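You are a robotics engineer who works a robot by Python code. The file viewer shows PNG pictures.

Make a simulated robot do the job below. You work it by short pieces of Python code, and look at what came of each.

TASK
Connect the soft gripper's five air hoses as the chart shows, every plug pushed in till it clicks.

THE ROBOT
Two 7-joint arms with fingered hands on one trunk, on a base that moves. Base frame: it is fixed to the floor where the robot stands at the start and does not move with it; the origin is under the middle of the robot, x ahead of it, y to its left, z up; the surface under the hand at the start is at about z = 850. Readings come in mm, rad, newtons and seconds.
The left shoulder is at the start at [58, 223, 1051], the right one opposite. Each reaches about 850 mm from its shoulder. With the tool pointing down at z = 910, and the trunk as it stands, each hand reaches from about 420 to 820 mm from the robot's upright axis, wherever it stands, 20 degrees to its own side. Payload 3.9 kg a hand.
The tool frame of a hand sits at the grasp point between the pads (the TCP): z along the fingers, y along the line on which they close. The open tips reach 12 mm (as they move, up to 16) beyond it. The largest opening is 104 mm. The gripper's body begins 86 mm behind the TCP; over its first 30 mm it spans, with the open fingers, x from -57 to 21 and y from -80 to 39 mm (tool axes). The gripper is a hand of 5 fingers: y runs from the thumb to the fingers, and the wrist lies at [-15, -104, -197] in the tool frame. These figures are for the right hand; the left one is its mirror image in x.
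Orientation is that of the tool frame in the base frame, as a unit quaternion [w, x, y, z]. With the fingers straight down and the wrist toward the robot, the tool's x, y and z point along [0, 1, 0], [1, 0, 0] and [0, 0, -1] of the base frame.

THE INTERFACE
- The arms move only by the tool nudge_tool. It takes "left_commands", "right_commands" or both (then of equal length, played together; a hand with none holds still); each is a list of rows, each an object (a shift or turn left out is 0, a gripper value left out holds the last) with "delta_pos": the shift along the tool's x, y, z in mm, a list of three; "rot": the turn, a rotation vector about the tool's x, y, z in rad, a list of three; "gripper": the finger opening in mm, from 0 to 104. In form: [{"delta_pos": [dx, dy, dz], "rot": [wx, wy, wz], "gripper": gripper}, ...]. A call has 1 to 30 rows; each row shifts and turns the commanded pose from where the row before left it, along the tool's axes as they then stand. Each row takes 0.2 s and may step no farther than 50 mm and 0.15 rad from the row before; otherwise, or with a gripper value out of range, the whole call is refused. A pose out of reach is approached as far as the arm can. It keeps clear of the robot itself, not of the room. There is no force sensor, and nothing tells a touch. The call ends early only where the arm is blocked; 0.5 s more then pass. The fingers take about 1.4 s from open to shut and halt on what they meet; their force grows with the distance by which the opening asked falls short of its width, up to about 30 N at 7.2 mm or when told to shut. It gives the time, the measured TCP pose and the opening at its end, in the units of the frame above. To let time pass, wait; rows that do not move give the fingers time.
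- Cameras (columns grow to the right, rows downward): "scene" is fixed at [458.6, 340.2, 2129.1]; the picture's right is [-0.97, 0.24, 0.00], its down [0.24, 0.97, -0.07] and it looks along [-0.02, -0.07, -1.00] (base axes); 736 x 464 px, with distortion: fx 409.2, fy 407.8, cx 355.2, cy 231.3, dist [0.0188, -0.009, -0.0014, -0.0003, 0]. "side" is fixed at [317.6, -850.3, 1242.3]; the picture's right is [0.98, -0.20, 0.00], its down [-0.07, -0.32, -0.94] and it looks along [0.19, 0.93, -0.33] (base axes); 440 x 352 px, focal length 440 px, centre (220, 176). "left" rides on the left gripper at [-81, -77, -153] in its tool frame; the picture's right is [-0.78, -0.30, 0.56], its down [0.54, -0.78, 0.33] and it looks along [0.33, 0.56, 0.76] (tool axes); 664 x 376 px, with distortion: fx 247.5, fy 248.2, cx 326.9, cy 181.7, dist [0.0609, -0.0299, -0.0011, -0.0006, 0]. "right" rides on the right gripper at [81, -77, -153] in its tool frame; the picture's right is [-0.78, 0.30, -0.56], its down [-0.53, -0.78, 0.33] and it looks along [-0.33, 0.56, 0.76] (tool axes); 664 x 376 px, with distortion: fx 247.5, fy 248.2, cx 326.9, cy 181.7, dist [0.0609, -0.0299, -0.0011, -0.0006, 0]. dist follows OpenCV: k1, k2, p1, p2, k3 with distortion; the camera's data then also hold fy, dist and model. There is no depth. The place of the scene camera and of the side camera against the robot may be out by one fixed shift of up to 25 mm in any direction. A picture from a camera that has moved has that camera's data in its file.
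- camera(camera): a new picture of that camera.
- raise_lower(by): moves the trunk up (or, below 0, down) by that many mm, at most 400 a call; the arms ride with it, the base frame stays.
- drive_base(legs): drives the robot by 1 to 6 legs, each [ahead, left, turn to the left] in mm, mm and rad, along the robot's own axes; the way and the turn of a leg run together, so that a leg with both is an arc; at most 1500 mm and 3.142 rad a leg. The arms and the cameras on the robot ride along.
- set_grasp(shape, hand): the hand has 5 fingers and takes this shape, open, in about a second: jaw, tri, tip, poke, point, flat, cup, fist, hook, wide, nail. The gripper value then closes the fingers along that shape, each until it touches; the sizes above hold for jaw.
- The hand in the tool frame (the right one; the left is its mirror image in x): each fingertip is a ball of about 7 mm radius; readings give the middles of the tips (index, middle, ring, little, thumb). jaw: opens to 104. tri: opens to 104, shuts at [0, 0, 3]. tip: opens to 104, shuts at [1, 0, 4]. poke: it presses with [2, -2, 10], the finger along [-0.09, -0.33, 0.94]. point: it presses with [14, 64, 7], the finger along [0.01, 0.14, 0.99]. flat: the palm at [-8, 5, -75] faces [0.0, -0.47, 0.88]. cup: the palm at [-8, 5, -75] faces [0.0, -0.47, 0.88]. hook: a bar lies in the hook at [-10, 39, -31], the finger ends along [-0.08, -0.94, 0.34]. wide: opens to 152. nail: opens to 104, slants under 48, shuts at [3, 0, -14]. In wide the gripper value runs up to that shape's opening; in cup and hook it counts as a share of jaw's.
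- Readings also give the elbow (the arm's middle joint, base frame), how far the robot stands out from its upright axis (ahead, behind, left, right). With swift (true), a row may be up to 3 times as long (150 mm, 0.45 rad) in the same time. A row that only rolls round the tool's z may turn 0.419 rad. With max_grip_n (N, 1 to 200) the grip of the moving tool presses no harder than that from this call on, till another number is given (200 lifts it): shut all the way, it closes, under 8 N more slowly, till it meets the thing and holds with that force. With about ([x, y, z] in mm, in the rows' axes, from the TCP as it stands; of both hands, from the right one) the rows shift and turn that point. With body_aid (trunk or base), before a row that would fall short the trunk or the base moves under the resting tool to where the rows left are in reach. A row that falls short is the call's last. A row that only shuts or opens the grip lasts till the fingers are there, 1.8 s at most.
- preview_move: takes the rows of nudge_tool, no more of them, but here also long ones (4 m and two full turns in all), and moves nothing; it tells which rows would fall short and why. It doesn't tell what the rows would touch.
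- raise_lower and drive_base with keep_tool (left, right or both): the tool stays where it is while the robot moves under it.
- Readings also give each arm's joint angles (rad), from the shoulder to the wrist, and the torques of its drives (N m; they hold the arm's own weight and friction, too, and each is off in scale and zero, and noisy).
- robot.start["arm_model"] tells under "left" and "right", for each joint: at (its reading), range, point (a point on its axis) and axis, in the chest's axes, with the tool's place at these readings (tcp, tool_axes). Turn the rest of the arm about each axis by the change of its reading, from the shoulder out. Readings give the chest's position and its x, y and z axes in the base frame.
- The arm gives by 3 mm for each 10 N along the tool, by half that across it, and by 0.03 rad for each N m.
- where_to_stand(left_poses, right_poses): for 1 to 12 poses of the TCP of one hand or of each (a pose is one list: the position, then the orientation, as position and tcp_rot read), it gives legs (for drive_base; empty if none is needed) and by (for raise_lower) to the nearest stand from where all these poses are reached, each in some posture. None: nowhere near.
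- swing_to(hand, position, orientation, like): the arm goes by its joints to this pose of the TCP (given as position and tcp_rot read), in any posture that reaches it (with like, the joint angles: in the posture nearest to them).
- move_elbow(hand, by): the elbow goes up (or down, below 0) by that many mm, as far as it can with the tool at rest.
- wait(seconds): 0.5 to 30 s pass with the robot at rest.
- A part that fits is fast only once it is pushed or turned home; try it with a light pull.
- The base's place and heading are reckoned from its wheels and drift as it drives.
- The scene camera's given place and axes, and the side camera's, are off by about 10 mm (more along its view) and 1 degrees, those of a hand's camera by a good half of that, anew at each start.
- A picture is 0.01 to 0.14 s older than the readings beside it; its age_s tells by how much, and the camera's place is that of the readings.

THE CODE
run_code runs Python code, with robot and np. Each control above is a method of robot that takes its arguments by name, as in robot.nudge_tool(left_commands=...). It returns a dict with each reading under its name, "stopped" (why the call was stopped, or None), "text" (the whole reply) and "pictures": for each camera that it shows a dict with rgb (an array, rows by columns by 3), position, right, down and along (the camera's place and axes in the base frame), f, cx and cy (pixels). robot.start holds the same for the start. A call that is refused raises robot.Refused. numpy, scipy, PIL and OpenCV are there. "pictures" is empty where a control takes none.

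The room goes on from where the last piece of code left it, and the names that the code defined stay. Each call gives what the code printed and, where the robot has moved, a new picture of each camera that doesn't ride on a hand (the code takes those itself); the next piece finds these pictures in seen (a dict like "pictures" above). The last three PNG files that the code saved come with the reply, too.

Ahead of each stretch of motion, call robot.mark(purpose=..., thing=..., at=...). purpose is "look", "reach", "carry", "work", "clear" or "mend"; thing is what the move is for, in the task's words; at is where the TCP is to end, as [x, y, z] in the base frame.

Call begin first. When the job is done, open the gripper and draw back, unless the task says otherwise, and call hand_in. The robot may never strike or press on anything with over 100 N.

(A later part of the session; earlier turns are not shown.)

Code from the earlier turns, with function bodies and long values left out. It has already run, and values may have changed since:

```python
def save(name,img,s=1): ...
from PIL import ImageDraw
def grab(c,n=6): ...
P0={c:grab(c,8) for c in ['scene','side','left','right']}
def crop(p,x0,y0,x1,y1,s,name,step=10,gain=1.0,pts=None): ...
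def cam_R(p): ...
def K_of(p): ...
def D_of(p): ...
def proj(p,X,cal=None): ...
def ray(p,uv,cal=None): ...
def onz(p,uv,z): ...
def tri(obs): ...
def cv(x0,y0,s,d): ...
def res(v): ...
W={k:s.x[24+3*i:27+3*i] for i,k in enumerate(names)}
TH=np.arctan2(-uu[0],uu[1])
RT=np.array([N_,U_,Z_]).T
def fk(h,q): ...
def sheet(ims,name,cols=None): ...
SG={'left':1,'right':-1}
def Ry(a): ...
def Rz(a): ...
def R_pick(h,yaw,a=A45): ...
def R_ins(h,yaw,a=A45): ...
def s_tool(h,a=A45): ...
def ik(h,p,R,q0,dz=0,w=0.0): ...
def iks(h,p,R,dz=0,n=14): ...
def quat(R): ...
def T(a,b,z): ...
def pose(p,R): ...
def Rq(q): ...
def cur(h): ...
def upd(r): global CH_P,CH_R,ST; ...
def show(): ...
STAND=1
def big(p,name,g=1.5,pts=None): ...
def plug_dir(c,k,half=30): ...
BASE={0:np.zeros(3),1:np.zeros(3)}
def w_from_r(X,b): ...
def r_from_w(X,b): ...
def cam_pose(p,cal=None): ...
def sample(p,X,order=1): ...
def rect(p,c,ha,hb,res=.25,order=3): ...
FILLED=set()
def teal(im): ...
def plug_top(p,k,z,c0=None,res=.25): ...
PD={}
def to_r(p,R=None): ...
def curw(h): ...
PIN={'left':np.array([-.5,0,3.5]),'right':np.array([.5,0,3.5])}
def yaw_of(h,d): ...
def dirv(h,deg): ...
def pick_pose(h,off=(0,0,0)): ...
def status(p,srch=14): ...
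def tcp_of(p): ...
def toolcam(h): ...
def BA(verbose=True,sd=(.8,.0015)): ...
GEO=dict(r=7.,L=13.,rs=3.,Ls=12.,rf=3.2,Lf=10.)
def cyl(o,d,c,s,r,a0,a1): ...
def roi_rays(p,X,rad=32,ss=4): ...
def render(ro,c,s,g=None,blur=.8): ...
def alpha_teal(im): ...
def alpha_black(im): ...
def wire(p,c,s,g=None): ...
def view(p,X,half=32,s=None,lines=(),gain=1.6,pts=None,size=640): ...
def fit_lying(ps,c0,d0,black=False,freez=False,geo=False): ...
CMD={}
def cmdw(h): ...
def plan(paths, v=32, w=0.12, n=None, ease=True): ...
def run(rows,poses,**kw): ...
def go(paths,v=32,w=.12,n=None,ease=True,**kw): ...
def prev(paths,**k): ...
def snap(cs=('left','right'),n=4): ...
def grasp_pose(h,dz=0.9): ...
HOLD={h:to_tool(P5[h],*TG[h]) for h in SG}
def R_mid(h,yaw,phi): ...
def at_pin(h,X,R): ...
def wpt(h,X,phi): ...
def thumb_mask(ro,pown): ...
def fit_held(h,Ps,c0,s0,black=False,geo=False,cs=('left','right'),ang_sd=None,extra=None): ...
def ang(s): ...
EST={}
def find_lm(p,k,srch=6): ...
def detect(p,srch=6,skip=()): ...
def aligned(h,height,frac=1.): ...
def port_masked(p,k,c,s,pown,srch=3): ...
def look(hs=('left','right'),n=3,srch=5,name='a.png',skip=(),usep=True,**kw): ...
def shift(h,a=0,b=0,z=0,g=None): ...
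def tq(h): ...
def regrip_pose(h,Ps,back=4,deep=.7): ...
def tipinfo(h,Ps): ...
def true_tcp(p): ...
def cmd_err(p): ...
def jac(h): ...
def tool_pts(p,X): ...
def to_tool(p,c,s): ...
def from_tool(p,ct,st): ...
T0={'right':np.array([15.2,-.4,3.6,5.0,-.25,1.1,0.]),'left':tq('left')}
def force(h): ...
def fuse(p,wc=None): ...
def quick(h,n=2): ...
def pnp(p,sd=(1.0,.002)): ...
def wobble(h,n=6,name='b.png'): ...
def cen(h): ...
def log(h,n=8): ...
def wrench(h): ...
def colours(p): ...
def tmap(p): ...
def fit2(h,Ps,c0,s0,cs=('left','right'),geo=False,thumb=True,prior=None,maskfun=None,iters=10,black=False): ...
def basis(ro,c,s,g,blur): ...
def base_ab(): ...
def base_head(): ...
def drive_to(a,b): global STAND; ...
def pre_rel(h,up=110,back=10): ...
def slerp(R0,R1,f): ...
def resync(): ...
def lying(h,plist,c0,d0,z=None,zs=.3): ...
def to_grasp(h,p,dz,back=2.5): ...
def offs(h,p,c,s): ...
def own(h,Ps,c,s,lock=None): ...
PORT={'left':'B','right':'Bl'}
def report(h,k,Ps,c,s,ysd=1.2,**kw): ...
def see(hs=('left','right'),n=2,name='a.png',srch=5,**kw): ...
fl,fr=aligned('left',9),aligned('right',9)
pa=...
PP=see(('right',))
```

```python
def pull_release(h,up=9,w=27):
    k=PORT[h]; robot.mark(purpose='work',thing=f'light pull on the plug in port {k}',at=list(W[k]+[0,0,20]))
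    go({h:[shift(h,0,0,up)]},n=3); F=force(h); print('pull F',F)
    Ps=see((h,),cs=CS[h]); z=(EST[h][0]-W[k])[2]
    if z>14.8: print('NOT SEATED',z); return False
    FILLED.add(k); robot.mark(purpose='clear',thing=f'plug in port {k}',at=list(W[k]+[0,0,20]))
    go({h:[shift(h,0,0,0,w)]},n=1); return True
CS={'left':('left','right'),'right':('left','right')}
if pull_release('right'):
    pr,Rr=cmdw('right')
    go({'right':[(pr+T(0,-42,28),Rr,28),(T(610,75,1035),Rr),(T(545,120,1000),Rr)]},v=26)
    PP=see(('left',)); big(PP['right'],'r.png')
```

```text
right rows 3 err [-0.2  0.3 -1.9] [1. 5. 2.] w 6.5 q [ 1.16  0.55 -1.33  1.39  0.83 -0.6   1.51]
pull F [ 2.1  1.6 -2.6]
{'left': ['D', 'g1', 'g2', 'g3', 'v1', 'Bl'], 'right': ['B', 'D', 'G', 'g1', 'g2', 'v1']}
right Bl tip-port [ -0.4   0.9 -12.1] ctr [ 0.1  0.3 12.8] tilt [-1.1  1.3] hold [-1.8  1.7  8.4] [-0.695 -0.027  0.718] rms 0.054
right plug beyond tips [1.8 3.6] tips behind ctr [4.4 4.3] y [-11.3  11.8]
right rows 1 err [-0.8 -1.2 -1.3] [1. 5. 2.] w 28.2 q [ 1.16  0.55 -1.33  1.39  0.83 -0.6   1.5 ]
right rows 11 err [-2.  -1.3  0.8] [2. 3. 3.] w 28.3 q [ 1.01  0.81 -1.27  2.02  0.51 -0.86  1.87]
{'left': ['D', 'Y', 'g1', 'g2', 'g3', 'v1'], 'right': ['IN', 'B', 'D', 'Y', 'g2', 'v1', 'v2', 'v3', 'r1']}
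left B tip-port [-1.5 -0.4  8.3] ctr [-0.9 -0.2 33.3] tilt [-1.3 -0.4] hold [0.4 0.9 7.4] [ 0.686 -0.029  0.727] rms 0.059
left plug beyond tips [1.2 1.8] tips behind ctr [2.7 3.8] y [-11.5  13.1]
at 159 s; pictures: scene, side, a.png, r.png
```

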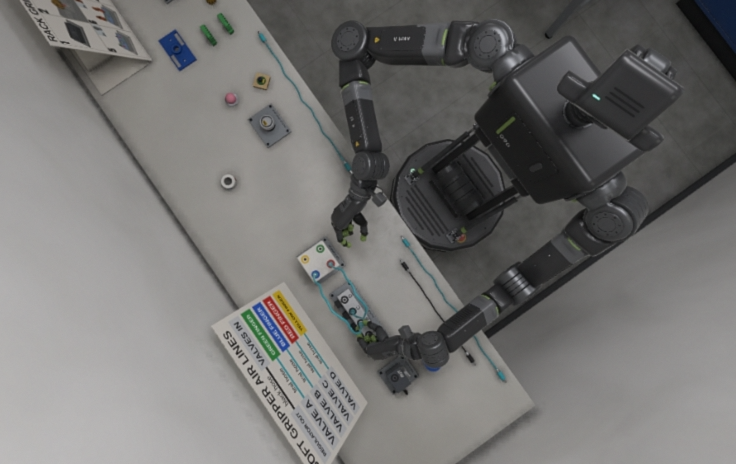

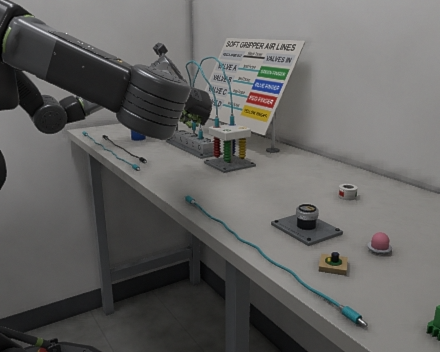

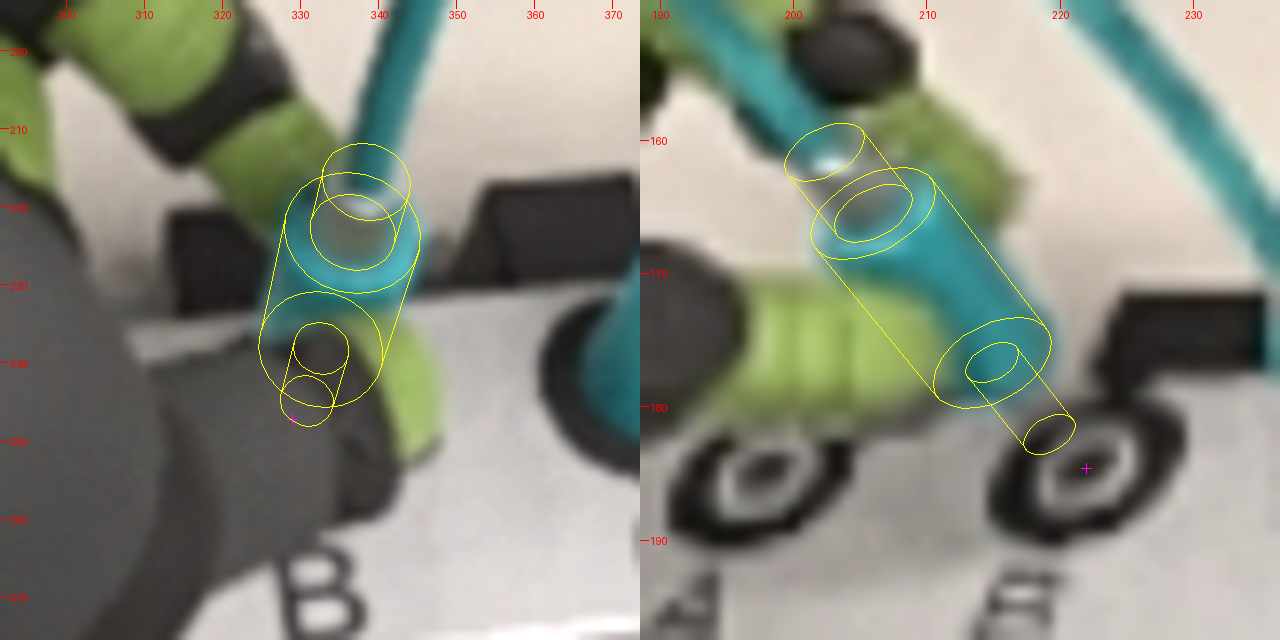

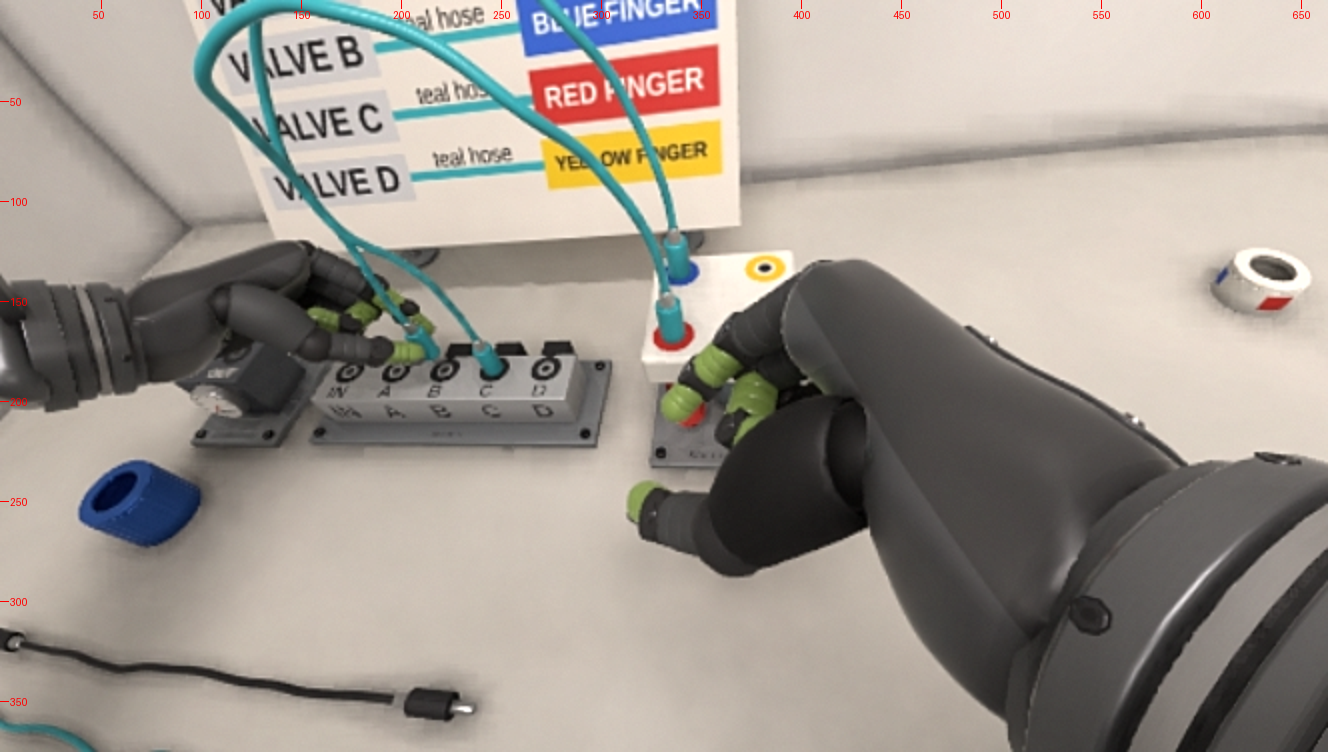

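```python
robot.mark(purpose='work',thing='push the teal hose plug into valve B',at=list(W['B']+[0,0,18]))
go({'left':[shift('left',1.2,.3,-6.3)]},n=3)
PP=see(('left',),n=3); T0['left']=tq('left')
```

```text
left rows 3 err [ 0.  -0.7 -0.9] [-4.  1.  5.] w 6.5 q [ 0.57  0.23 -0.1   1.33  0.78 -1.05  0.39]
{'left': ['D', 'Y', 'g1', 'g2', 'g3', 'v1'], 'right': ['IN', 'D', 'Y', 'g2', 'v1', 'v2', 'v3']}
left B tip-port [0.4 0.6 2. ] ctr [ 1.2  0.8 27. ] tilt [-1.8 -0.7] hold [0.3 0.8 7.3] [ 0.685 -0.038  0.728] rms 0.055
left plug beyond tips [1.1 1.8] tips behind ctr [2.6 3.6] y [-11.6  13. ]
at 160 s; pictures: scene, side, a.png
```

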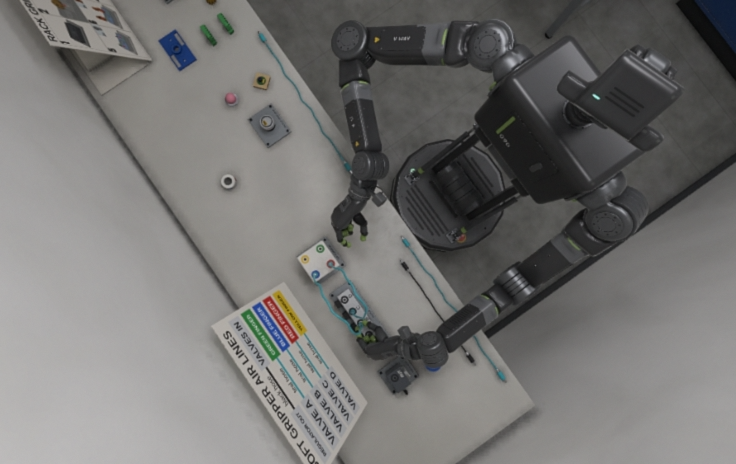

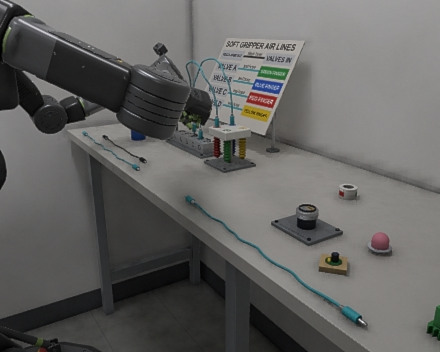

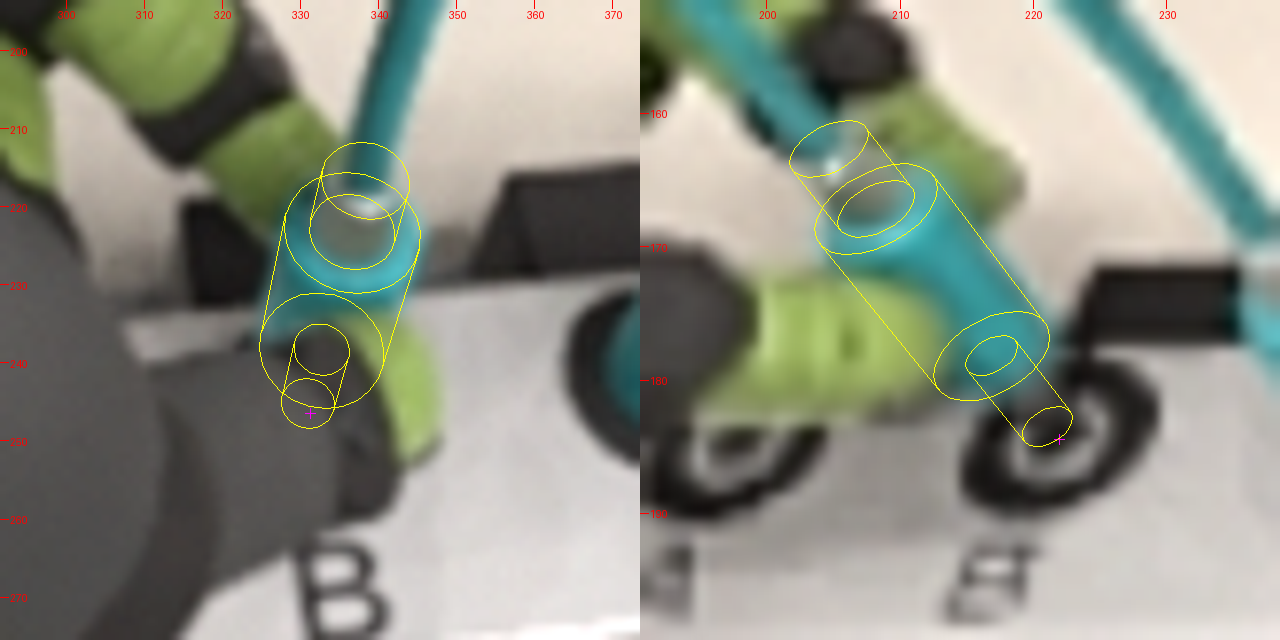

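```python
def enter(h,da,db,dz):
    go({h:[shift(h,da,db,-1),shift(h,da,db,-dz)]},n=3); print('F',force(h))
    Ps=see((h,),cs=CS[h]); z=(EST[h][0]-W[PORT[h]])[2]; return z
def press(h,z,extra=6.5,**k):
    go({h:[shift(h,0,0,-(z-13.2+extra))]},n=5,max_grip_n=19); print('F',force(h))
    Ps=see((h,),cs=CS[h]); return (EST[h][0]-W[PORT[h]])[2]
z=enter('left',-.6,-.6,6.2)
if z<23.6: z=press('left',z)
```

```text
left rows 3 err [ 1.3 -1.   1.2] [-4.  1.  5.] w 6.5 q [ 0.57  0.23 -0.1   1.31  0.78 -1.04  0.38]
F [-2.   1.2  3.3]
{'left': ['D', 'Y', 'g2', 'g3', 'v1'], 'right': ['D', 'Y', 'g2', 'v1', 'v2', 'v3', 'r3', 'B']}
left B tip-port [-0.5  0.1 -2. ] ctr [ 1.4  0.5 22.9] tilt [-4.4 -1. ] hold [-0.1  0.8  7.2] [ 0.683 -0.085  0.725] rms 0.052
left plug beyond tips [1.3 1.5] tips behind ctr [2.9 2.9] y [-11.6  12.7]
left rows 5 err [ 1.6 -0.3 10.3] [ -7. -12.   6.] w 7.6 q [ 0.56  0.22 -0.1   1.29  0.8  -1.01  0.35]
F [-4.2  1.1 16.3]
{'left': ['D', 'Y', 'g1', 'g2', 'g3', 'v1'], 'right': ['D', 'Y', 'g2', 'v1', 'v2', 'B']}
left B tip-port [-1.1  0.3 -6.6] ctr [ 1.4  0.9 18.3] tilt [-5.6 -1.2] hold [-1.5  0.6  5.3] [ 0.686 -0.116  0.718] rms 0.052
left plug beyond tips [1.  0.8] tips behind ctr [1.7 1.1] y [-10.5  11.3]
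at 163 s; pictures: scene, side, a.png
```

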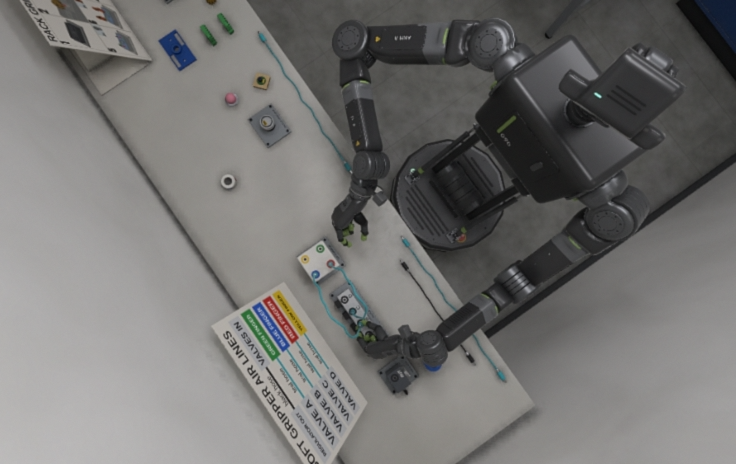

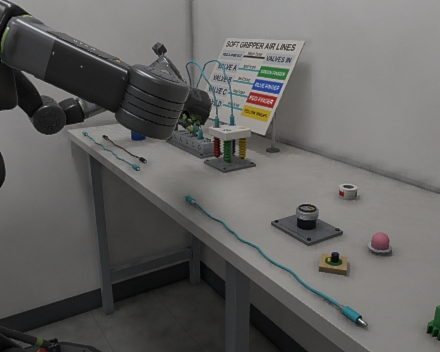

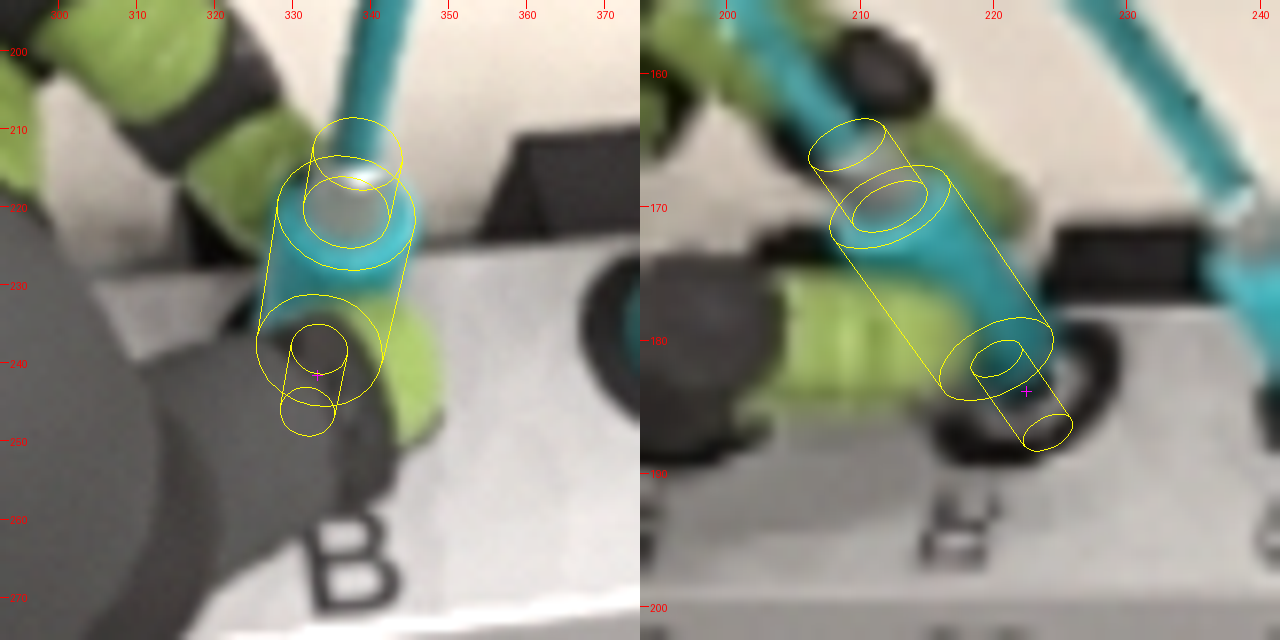

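```python
go({'left':[shift('left',-2.8,-.8,0)]},n=2); print('F',force('left'))
PP=see(('left',))
```

```text
left rows 2 err [ 2.9 -0.2  7.5] [ -8. -10.   8.] w 7.9 q [ 0.55  0.22 -0.1   1.3   0.79 -1.01  0.36]
F [-2.1  2.1 13.4]
{'left': ['D', 'Y', 'g1', 'g2', 'g3', 'v1'], 'right': ['D', 'Y', 'g2', 'v1', 'v2', 'v3', 'r1', 'r3']}
left B tip-port [ -0.6   0.2 -11. ] ctr [ 0.2  1.  14. ] tilt [-1.7 -1.8] hold [-0.7  1.   5.2] [ 0.673 -0.05   0.738] rms 0.055
left plug beyond tips [0.4 2.1] tips behind ctr [1.5 2.5] y [-10.1  11.9]
at 164 s; pictures: scene, side, a.png
```

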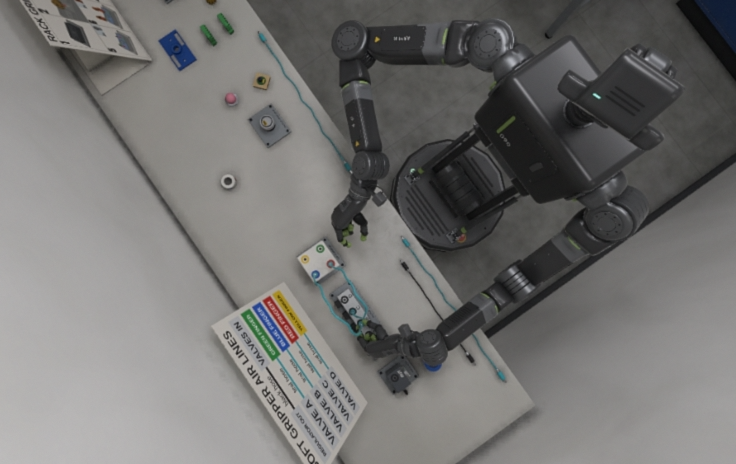

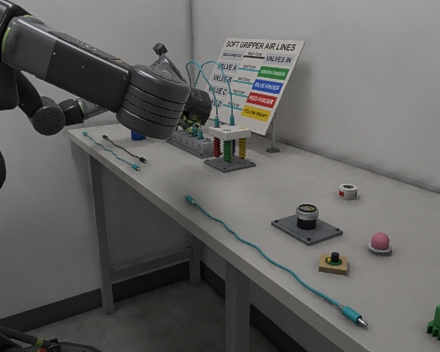

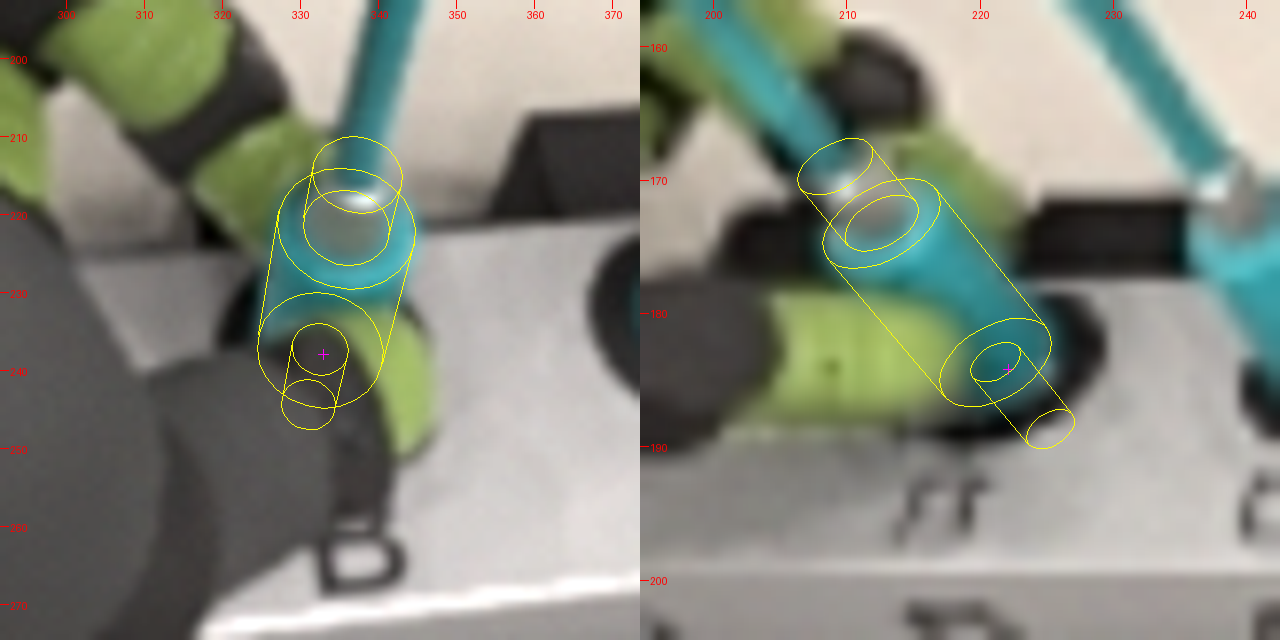

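```python
ok=pull_release('left',12)
PP=see(('left',),n=3)
```

```text
left rows 3 err [ 0.4 -2.2 -4.3] [-0.  4.  5.] w 6.9 q [ 0.55  0.22 -0.11  1.32  0.77 -1.03  0.38]
pull F [ 4.9 -2.3 -4.1]
{'left': ['D', 'Y', 'g2', 'g3', 'v1'], 'right': ['D', 'Y', 'g2', 'v1', 'v2', 'r1']}
left B tip-port [ -0.9   0.  -11.6] ctr [-1.7  0.  13.4] tilt [ 1.9 -0.1] hold [2.  1.4 6.3] [0.684 0.03  0.729] rms 0.053
left plug beyond tips [-1.4  3.1] tips behind ctr [3.3 3. ] y [-10.7  11.6]
left rows 1 err [ 0.6 -1.4  0.1] [-1.  0.  4.] w 28.0 q [ 0.55  0.23 -0.11  1.33  0.78 -1.03  0.38]
{'left': ['D', 'Y', 'g2', 'g3', 'v1'], 'right': ['D', 'Y', 'g2', 'v1', 'v2', 'v3', 'r3']}
left B tip-port [ -0.4   0.1 -11.4] ctr [-1.1  0.2 13.6] tilt [ 1.5 -0.2] hold [3.3 2.6 9.3] [0.683 0.02  0.73 ] rms 0.04
left plug beyond tips [0.4 2. ] tips behind ctr [5.3 7. ] y [-18.5  23.3]
at 166 s; pictures: scene, side, a.png
```

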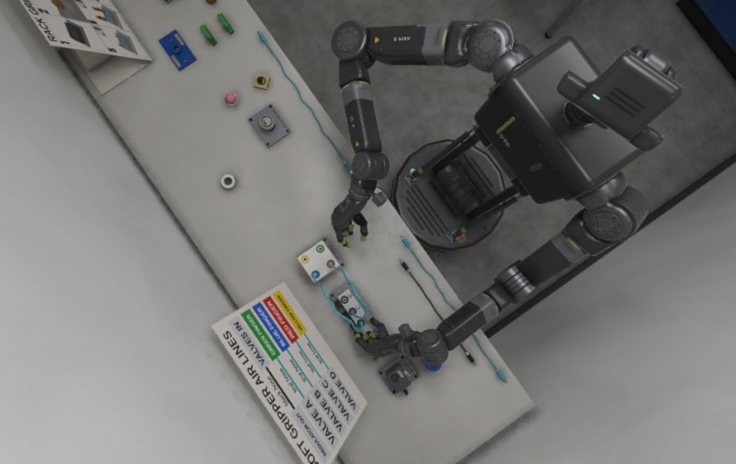

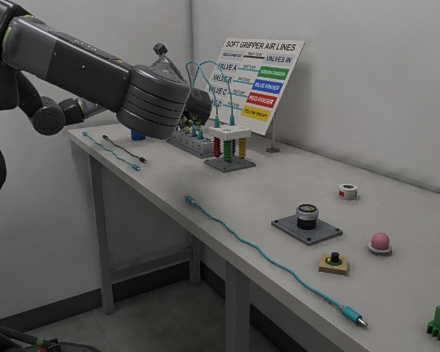

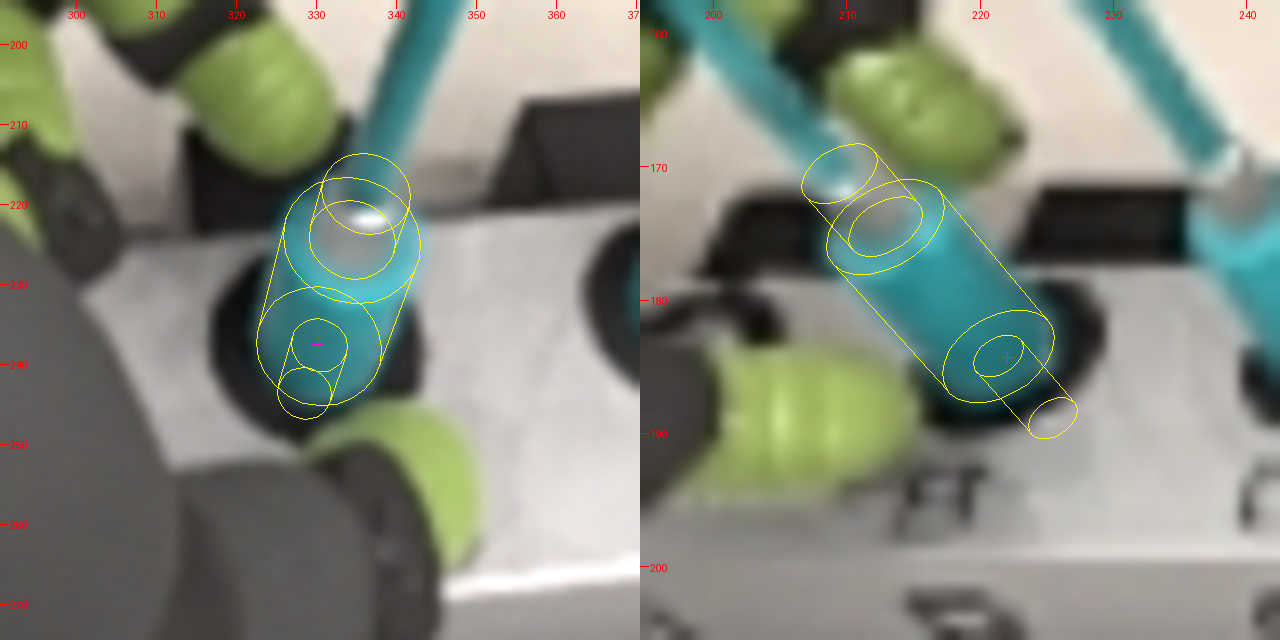

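```python
HM=[((.5,12,4),(1.5,20,-14),8),((1.5,20,-14),(4,31,-36),9),((4,31,-36),(8,18,-78),11),
    ((0,-12,3),(0,-28,-16),9),((0,-28,-16),(0,-44,-45),11),((0,-44,-45),(5,-48,-85),17),
    ((-11,31,-36),(-10,4,-36),9),((-27,29,-42),(-26,2,-43),9),((-44,25,-50),(-41,0,-52),9),((-44,25,-50),(-45,10,-85),10),
    ((0,5,-85),(-5,-50,-125),20),((-38,0,-88),(-30,-50,-125),20),((-15,-71,-153),(-15,-104,-197),44),((81,-77,-153),(81,-77,-152),22),((81,-77,-153),(15,-77,-153),9)]
HN=['idx1','idx2','idx3','th1','th2','th3','mid','ring','lit','lit2','palm1','palm2','wrist','cam','stalk']
def hand_pts(h,p,R,open_=0):
    P=[];r=[];n=[]
    for (a,b,rad),nm in zip(HM,HN):
        a=np.array(a,float);b=np.array(b,float)
        if nm[:2] in('id','th'):
            for q in (a,b): q[1]+=np.sign(q[1])*open_*max(0,1+q[2]/85)
        for t in np.linspace(0,1,8): P.append((a+t*(b-a))*[-SG[h],1,1]); r.append(rad); n.append(nm)
    return np.array(P)@R.T+p,np.array(r),n
def boxd(X,lo,hi): X=X@RT; return np.linalg.norm(np.maximum(np.maximum(lo-X,X-np.array(hi)),0),axis=1)
def plugd(X,k,top=36,r=6.8):
    d=X-W[k]; return np.hypot(np.hypot(d[:,0],d[:,1]),np.maximum(d[:,2]-top+r,0))-r
def clear(h,p,R,filled,open_=8):
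    X,r,n=hand_pts(h,p,R,open_); out={}
    ob={'gblock':boxd(X,np.array([620,62,940]),[706,149,960]),'vblock':boxd(X,np.array([643,220,850]),[684,430,890]),'reg':boxd(X,np.array([635,488,850]),[695,548,906]),'ring':boxd(X,np.array([535,514,850]),[587,566,893])}
    for k in filled: ob[k]=plugd(X,k); ob[k+'hose']=plugd(X,k,80,2.5)
    for k,d in ob.items():
        i=np.argmin(d-r)
        if (d-r)[i]<22: out[k]=(round(float((d-r)[i])),n[i])
    return out
for yaw in (45,60,75,90,105):
    R=R_ins('left',TH+np.radians(yaw)); p,R=at_pin('left',W['D']+[0,0,16],R); print(yaw,clear('left',p,R,FILLED))
print('tripod',[(onz(P0['scene'],q,0)@RT).round(0) for q in [(548,37),(585,0),(680,5),(736,80)]])
# overlay of the hand model
X,r,n=hand_pts('left',*true_tcp(PP['left']),8); im=crop(PP['right'],0,80,300,260,4,None,gain=1.8); d=ImageDraw.Draw(im); R_,t_=cam_pose(PP['right'])
for x,rad in zip(X[::2],r[::2]):
    z=((x-t_)@R_)[2]
    if z>50: q=proj(PP['right'],x); s_=rad*247/z*4; cx,cy=(q[0]+.5)*4,(q[1]-80+.5)*4; d.ellipse([cx-s_,cy-s_,cx+s_,cy+s_],outline=(255,255,0))
im.save('a.png')
```

```text
45 {'vblock': (7, 'th1'), 'C': (-7, 'mid'), 'Chose': (-10, 'idx3'), 'B': (15, 'ring'), 'Bhose': (20, 'ring')}
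60 {'vblock': (7, 'th1'), 'C': (-6, 'idx2'), 'Chose': (-9, 'idx3')}
75 {'vblock': (7, 'th1'), 'C': (-3, 'idx2'), 'Chose': (0, 'idx2')}
90 {'vblock': (7, 'th1'), 'C': (3, 'idx2'), 'Chose': (8, 'idx2')}
105 {'gblock': (15, 'th3'), 'vblock': (7, 'th1'), 'C': (8, 'idx1'), 'Chose': (12, 'idx1'), 'R': (19, 'wrist'), 'Rhose': (17, 'cam')}
tripod [array([-925., -208.,    0.]), array([-1203.,  -257.,     0.]), array([-1594.,    54.,     0.]), array([-1587.,   544.,     0.])]
at 166 s; pictures: a.png
```

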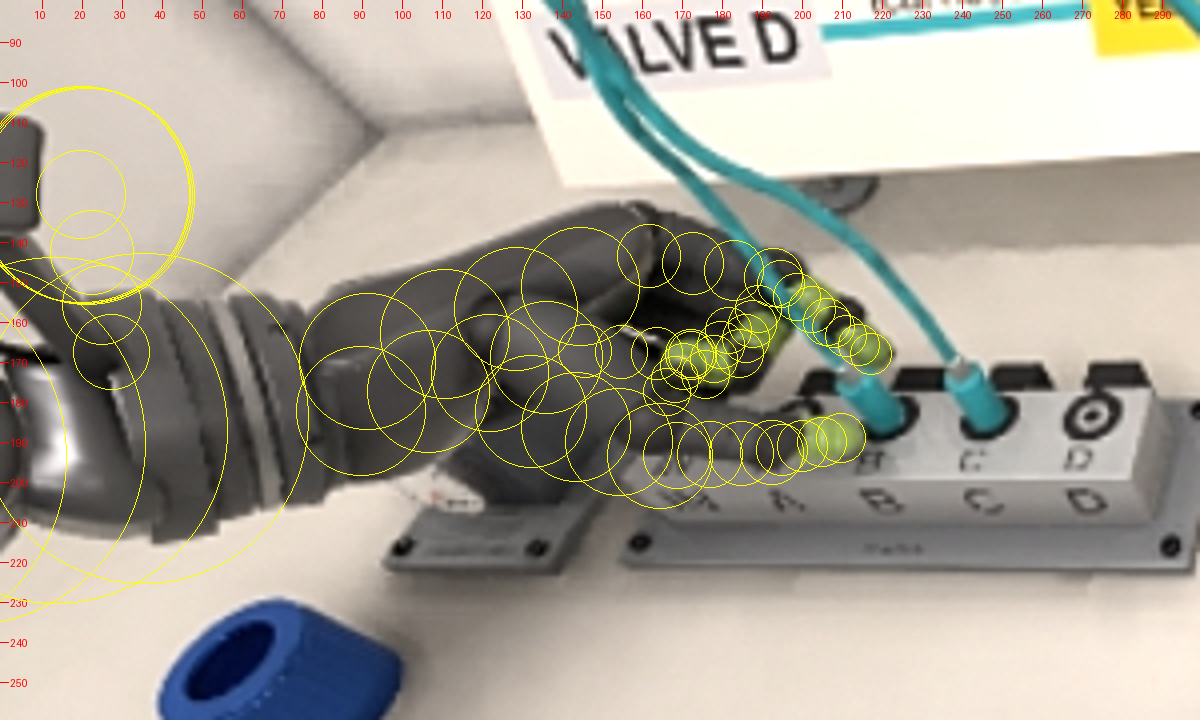

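```python
TG={'left':(PD['h3L'][0],dirv('left',2.3)),'right':(PD['h3R'][0],dirv('right',-3.4))}
BT=(-50,-332); dB=T(*(np.array(BT)-base_ab()),0)
pl,Rl=cmdw('left'); pr,Rr=cmdw('right'); el,er=pre_rel('left',95,0),pre_rel('right',95,0); print(el[0]@RT,er[0]@RT)
pa={'left':[(pl+T(-3,38,24),Rl,30),(T(595,395,965),slerp(Rl,el[1],.15),32),(*el,32)],
    'right':[(T(520,10,985),slerp(Rr,er[1],.45),32),(*er,32)]}
rows,poses=plan(pa,v=34,w=.13)
for h in SG: print(h,[c for c in (clear(h,*(lambda p,R:(w_from_r(p,BASE[STAND]),R))(*q),FILLED) for q in poses[h]) if c])
prev(pa,v=34,w=.13)
```

```text
[530.068 416.302 954.528] [515.301 -68.582 954.528]
left [{'B': (12, 'idx1'), 'Bhose': (16, 'idx1')}]
right []
{'left': 17, 'right': 17} every row is in reach
left
at 166 s; pictures: scene, side
```

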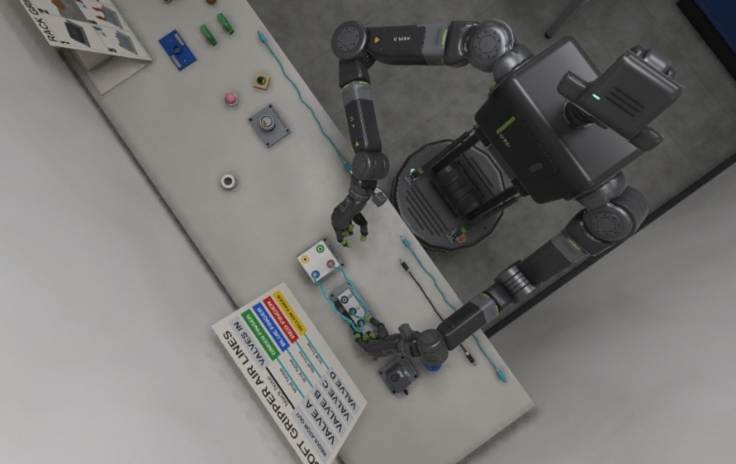

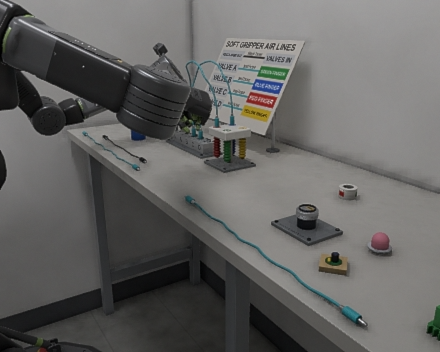

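```python
robot.mark(purpose='clear',thing='second teal hose, toward the next one',at=list(el[0]))
go(pa,v=34,w=.13)
robot.mark(purpose='reach',thing='both plugs of the teal hose for valve D and the yellow finger',at=list(TG['left'][0]))
drive_to(*BT); resync(); show()
PA=snap(n=3); ims=[]
for h in SG:
    fuse(PA[h]); status(PA[h],10); big(PA[h],h[0]+'.png',pts=[proj(PA[h],TG[h][0])])
    TG[h]=lying(h,PA[h],*TG[h],z=856.8); ims.append(view(PA[h],TG[h][0],30,lines=wire(PA[h],*TG[h])))
sheet(ims,'a.png')
```

```text
left rows 17 err [-1.6 -1.3  0.2] [-1. -1.  3.] w 32.1 q [ 0.68  0.48 -0.9   1.91 -0.18 -1.9   0.35]
right rows 17 err [-0.2 -0.1 -1.8] [-0.  4. -1.] w 31.9 q [ 1.4   0.58 -1.81  1.9   0.53 -1.89  1.13]
left after drive err [0.5 5.9 0.9]
right after drive err [ 1.5  8.2 -0.3]
left resync [-0.1  5.4 -0.4]
right resync [ 2.5  6.8 -0.2]
t 174.2 base [ -55.1 -349.3] 0.0008 chest [ -82. -346. 1243.] travel [-356.0, 35.0]
left [ 424.8 -101.7  955.4] w 32.1 q [ 0.68  0.48 -0.9   1.91 -0.18 -1.9   0.35] elb [ 152.   14. 1018.] tips [0.3, 22.7, 4.6] [0.3, -24.8, 2.9]
right [ 410.8 -584.2  954.2] w 31.9 q [ 1.4   0.58 -1.81  1.9   0.53 -1.89  1.13] elb [ 236. -734. 1187.] tips [-0.5, 22.1, 4.0] [0.8, -23.3, 3.2]
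left g1:0.76,0.27,[-1.6 -9.4]
left lying [426.9 -97.3 856.7] dir 1.1 pitch 0.3 rms 0.031
right 
right lying [ 411.6 -582.6  857.7] dir -3.0 pitch 0.9 rms 0.093
at 174 s; pictures: scene, side, l.png, r.png, a.png
```

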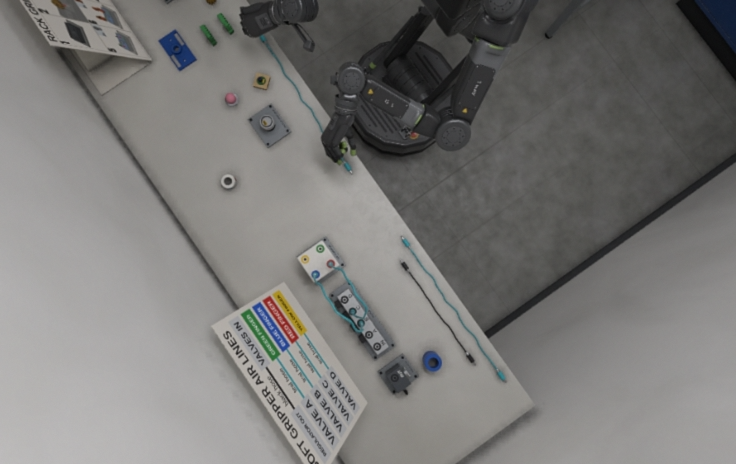

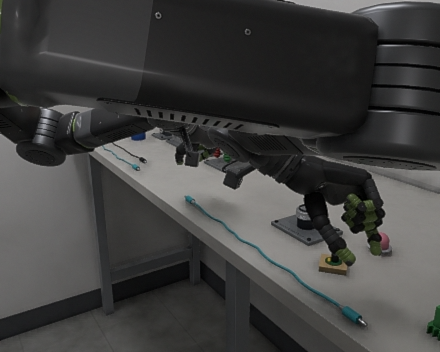

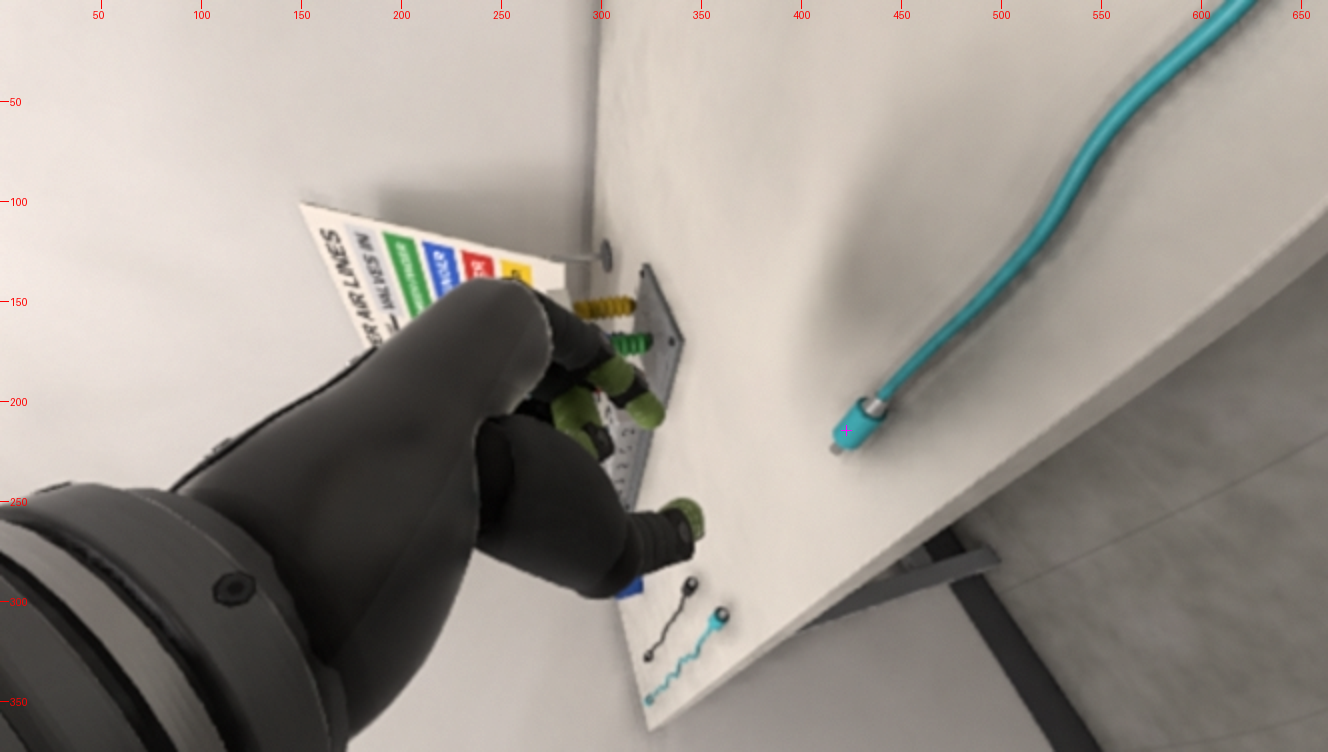

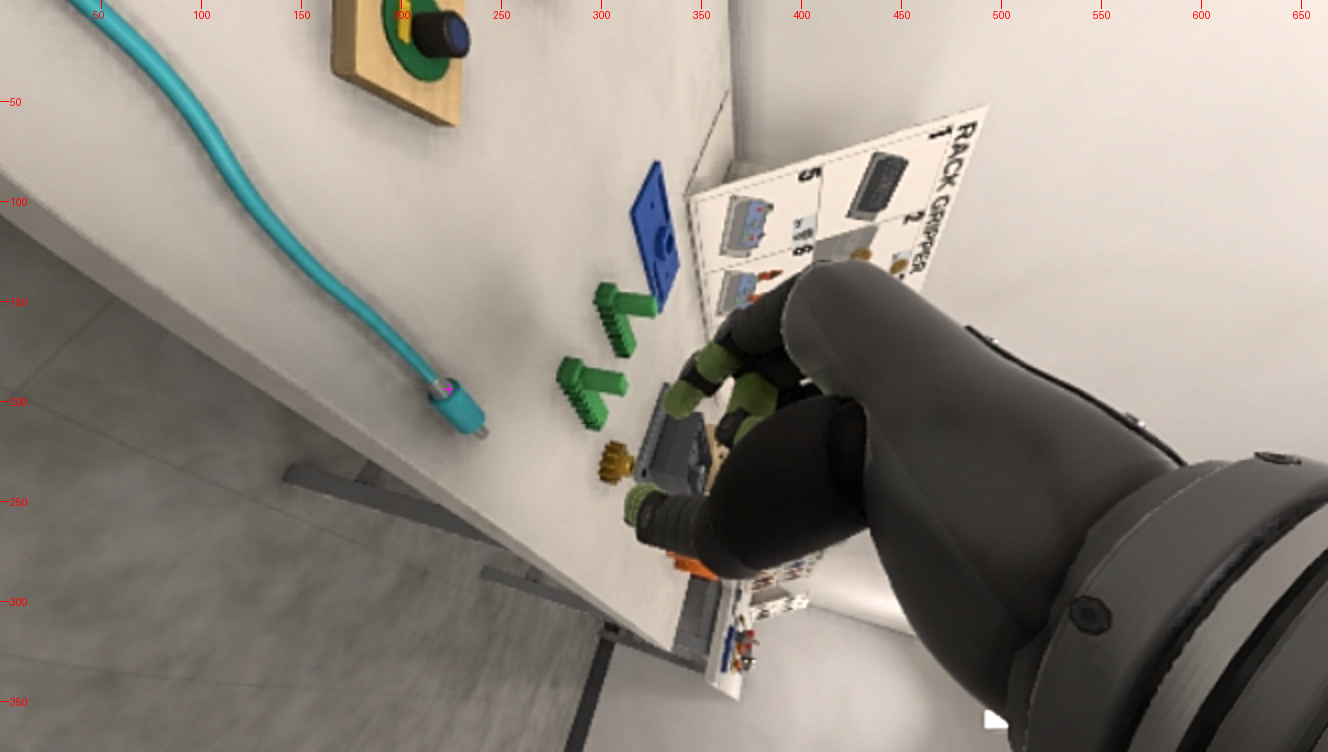

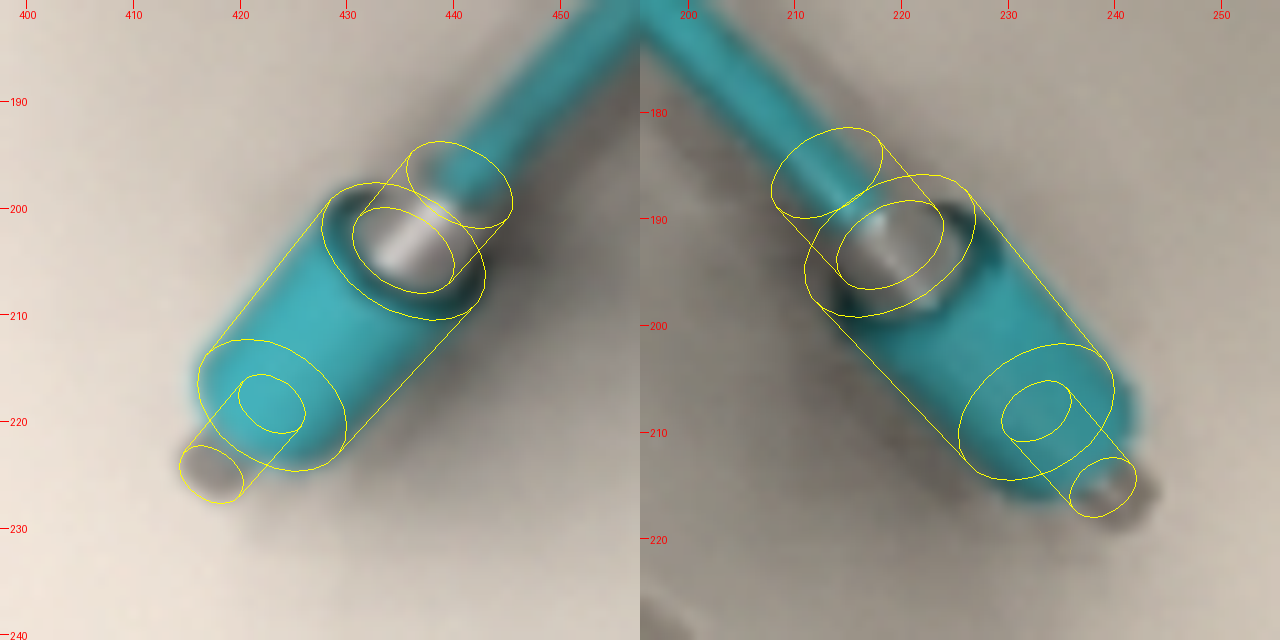

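```python
for i in range(2): TG['right']=lying('right',PA['right'],*TG['right'],z=856.8)
dd=np.mean([PD[k][0]-TG[h][0] for h,k in (('left','h3L'),('right','h3R'))],0); print(dd@RT)
BASE[STAND][:2]+=dd[:2]
for h in SG: TG[h]=(TG[h][0]+dd*[1,1,0],TG[h][1])
def descend_and_fit(hs=('left','right'),black=False):
    go({h:[(*pick_pose(h,np.array([0,0,14])-2.5*TG[h][1]),30)] for h in hs},v=28)
    PB=snap(n=3); ims=[]
    for h in hs:
        fuse(PB[h]); print(((PB[h]['tcp'][0]-CMD[h][0])@RT).round(1))
        for i in range(2): TG[h]=lying(h,PB[h],*TG[h],z=856.8)
        ims.append(view(PB[h],TG[h][0],40,lines=wire(PB[h],*TG[h]),pts=proj(PB[h],tool_pts(PB[h],PB[h]['tips'][[0,4]])))); T0[h]=tq(h)
    sheet(ims,'a.png',2); return PB
PB=descend_and_fit()
```

```text
right lying [ 411.9 -587.7  856.7] dir -2.7 pitch 0.7 rms 0.033
right lying [ 411.9 -587.6  856.8] dir -2.7 pitch 0.7 rms 0.033
[ 2.623  9.895 -0.034]
left rows 5 err [ 1.6  2.9 -0.5] [1. 2. 8.] w 30.1 q [ 0.58  0.46 -0.94  1.74 -0.26 -1.73  0.47]
right rows 5 err [-0.8  3.7  0.6] [0. 6. 2.] w 30.9 q [ 1.26  0.51 -1.88  1.76  0.42 -1.8   1.22]
[ 1.4  3.  -1.1]
left lying [429.8 -86.9 856.1] dir 0.5 pitch -0.0 rms 0.035
left lying [429.7 -86.9 856.1] dir 0.6 pitch 0.0 rms 0.035
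[-0.5  3.2  0.5]
right lying [ 416.1 -579.6  856.1] dir -3.4 pitch 0.2 rms 0.034
right lying [ 416.  -579.5  856.1] dir -3.4 pitch 0.2 rms 0.034
at 176 s; pictures: scene, side, a.png
```

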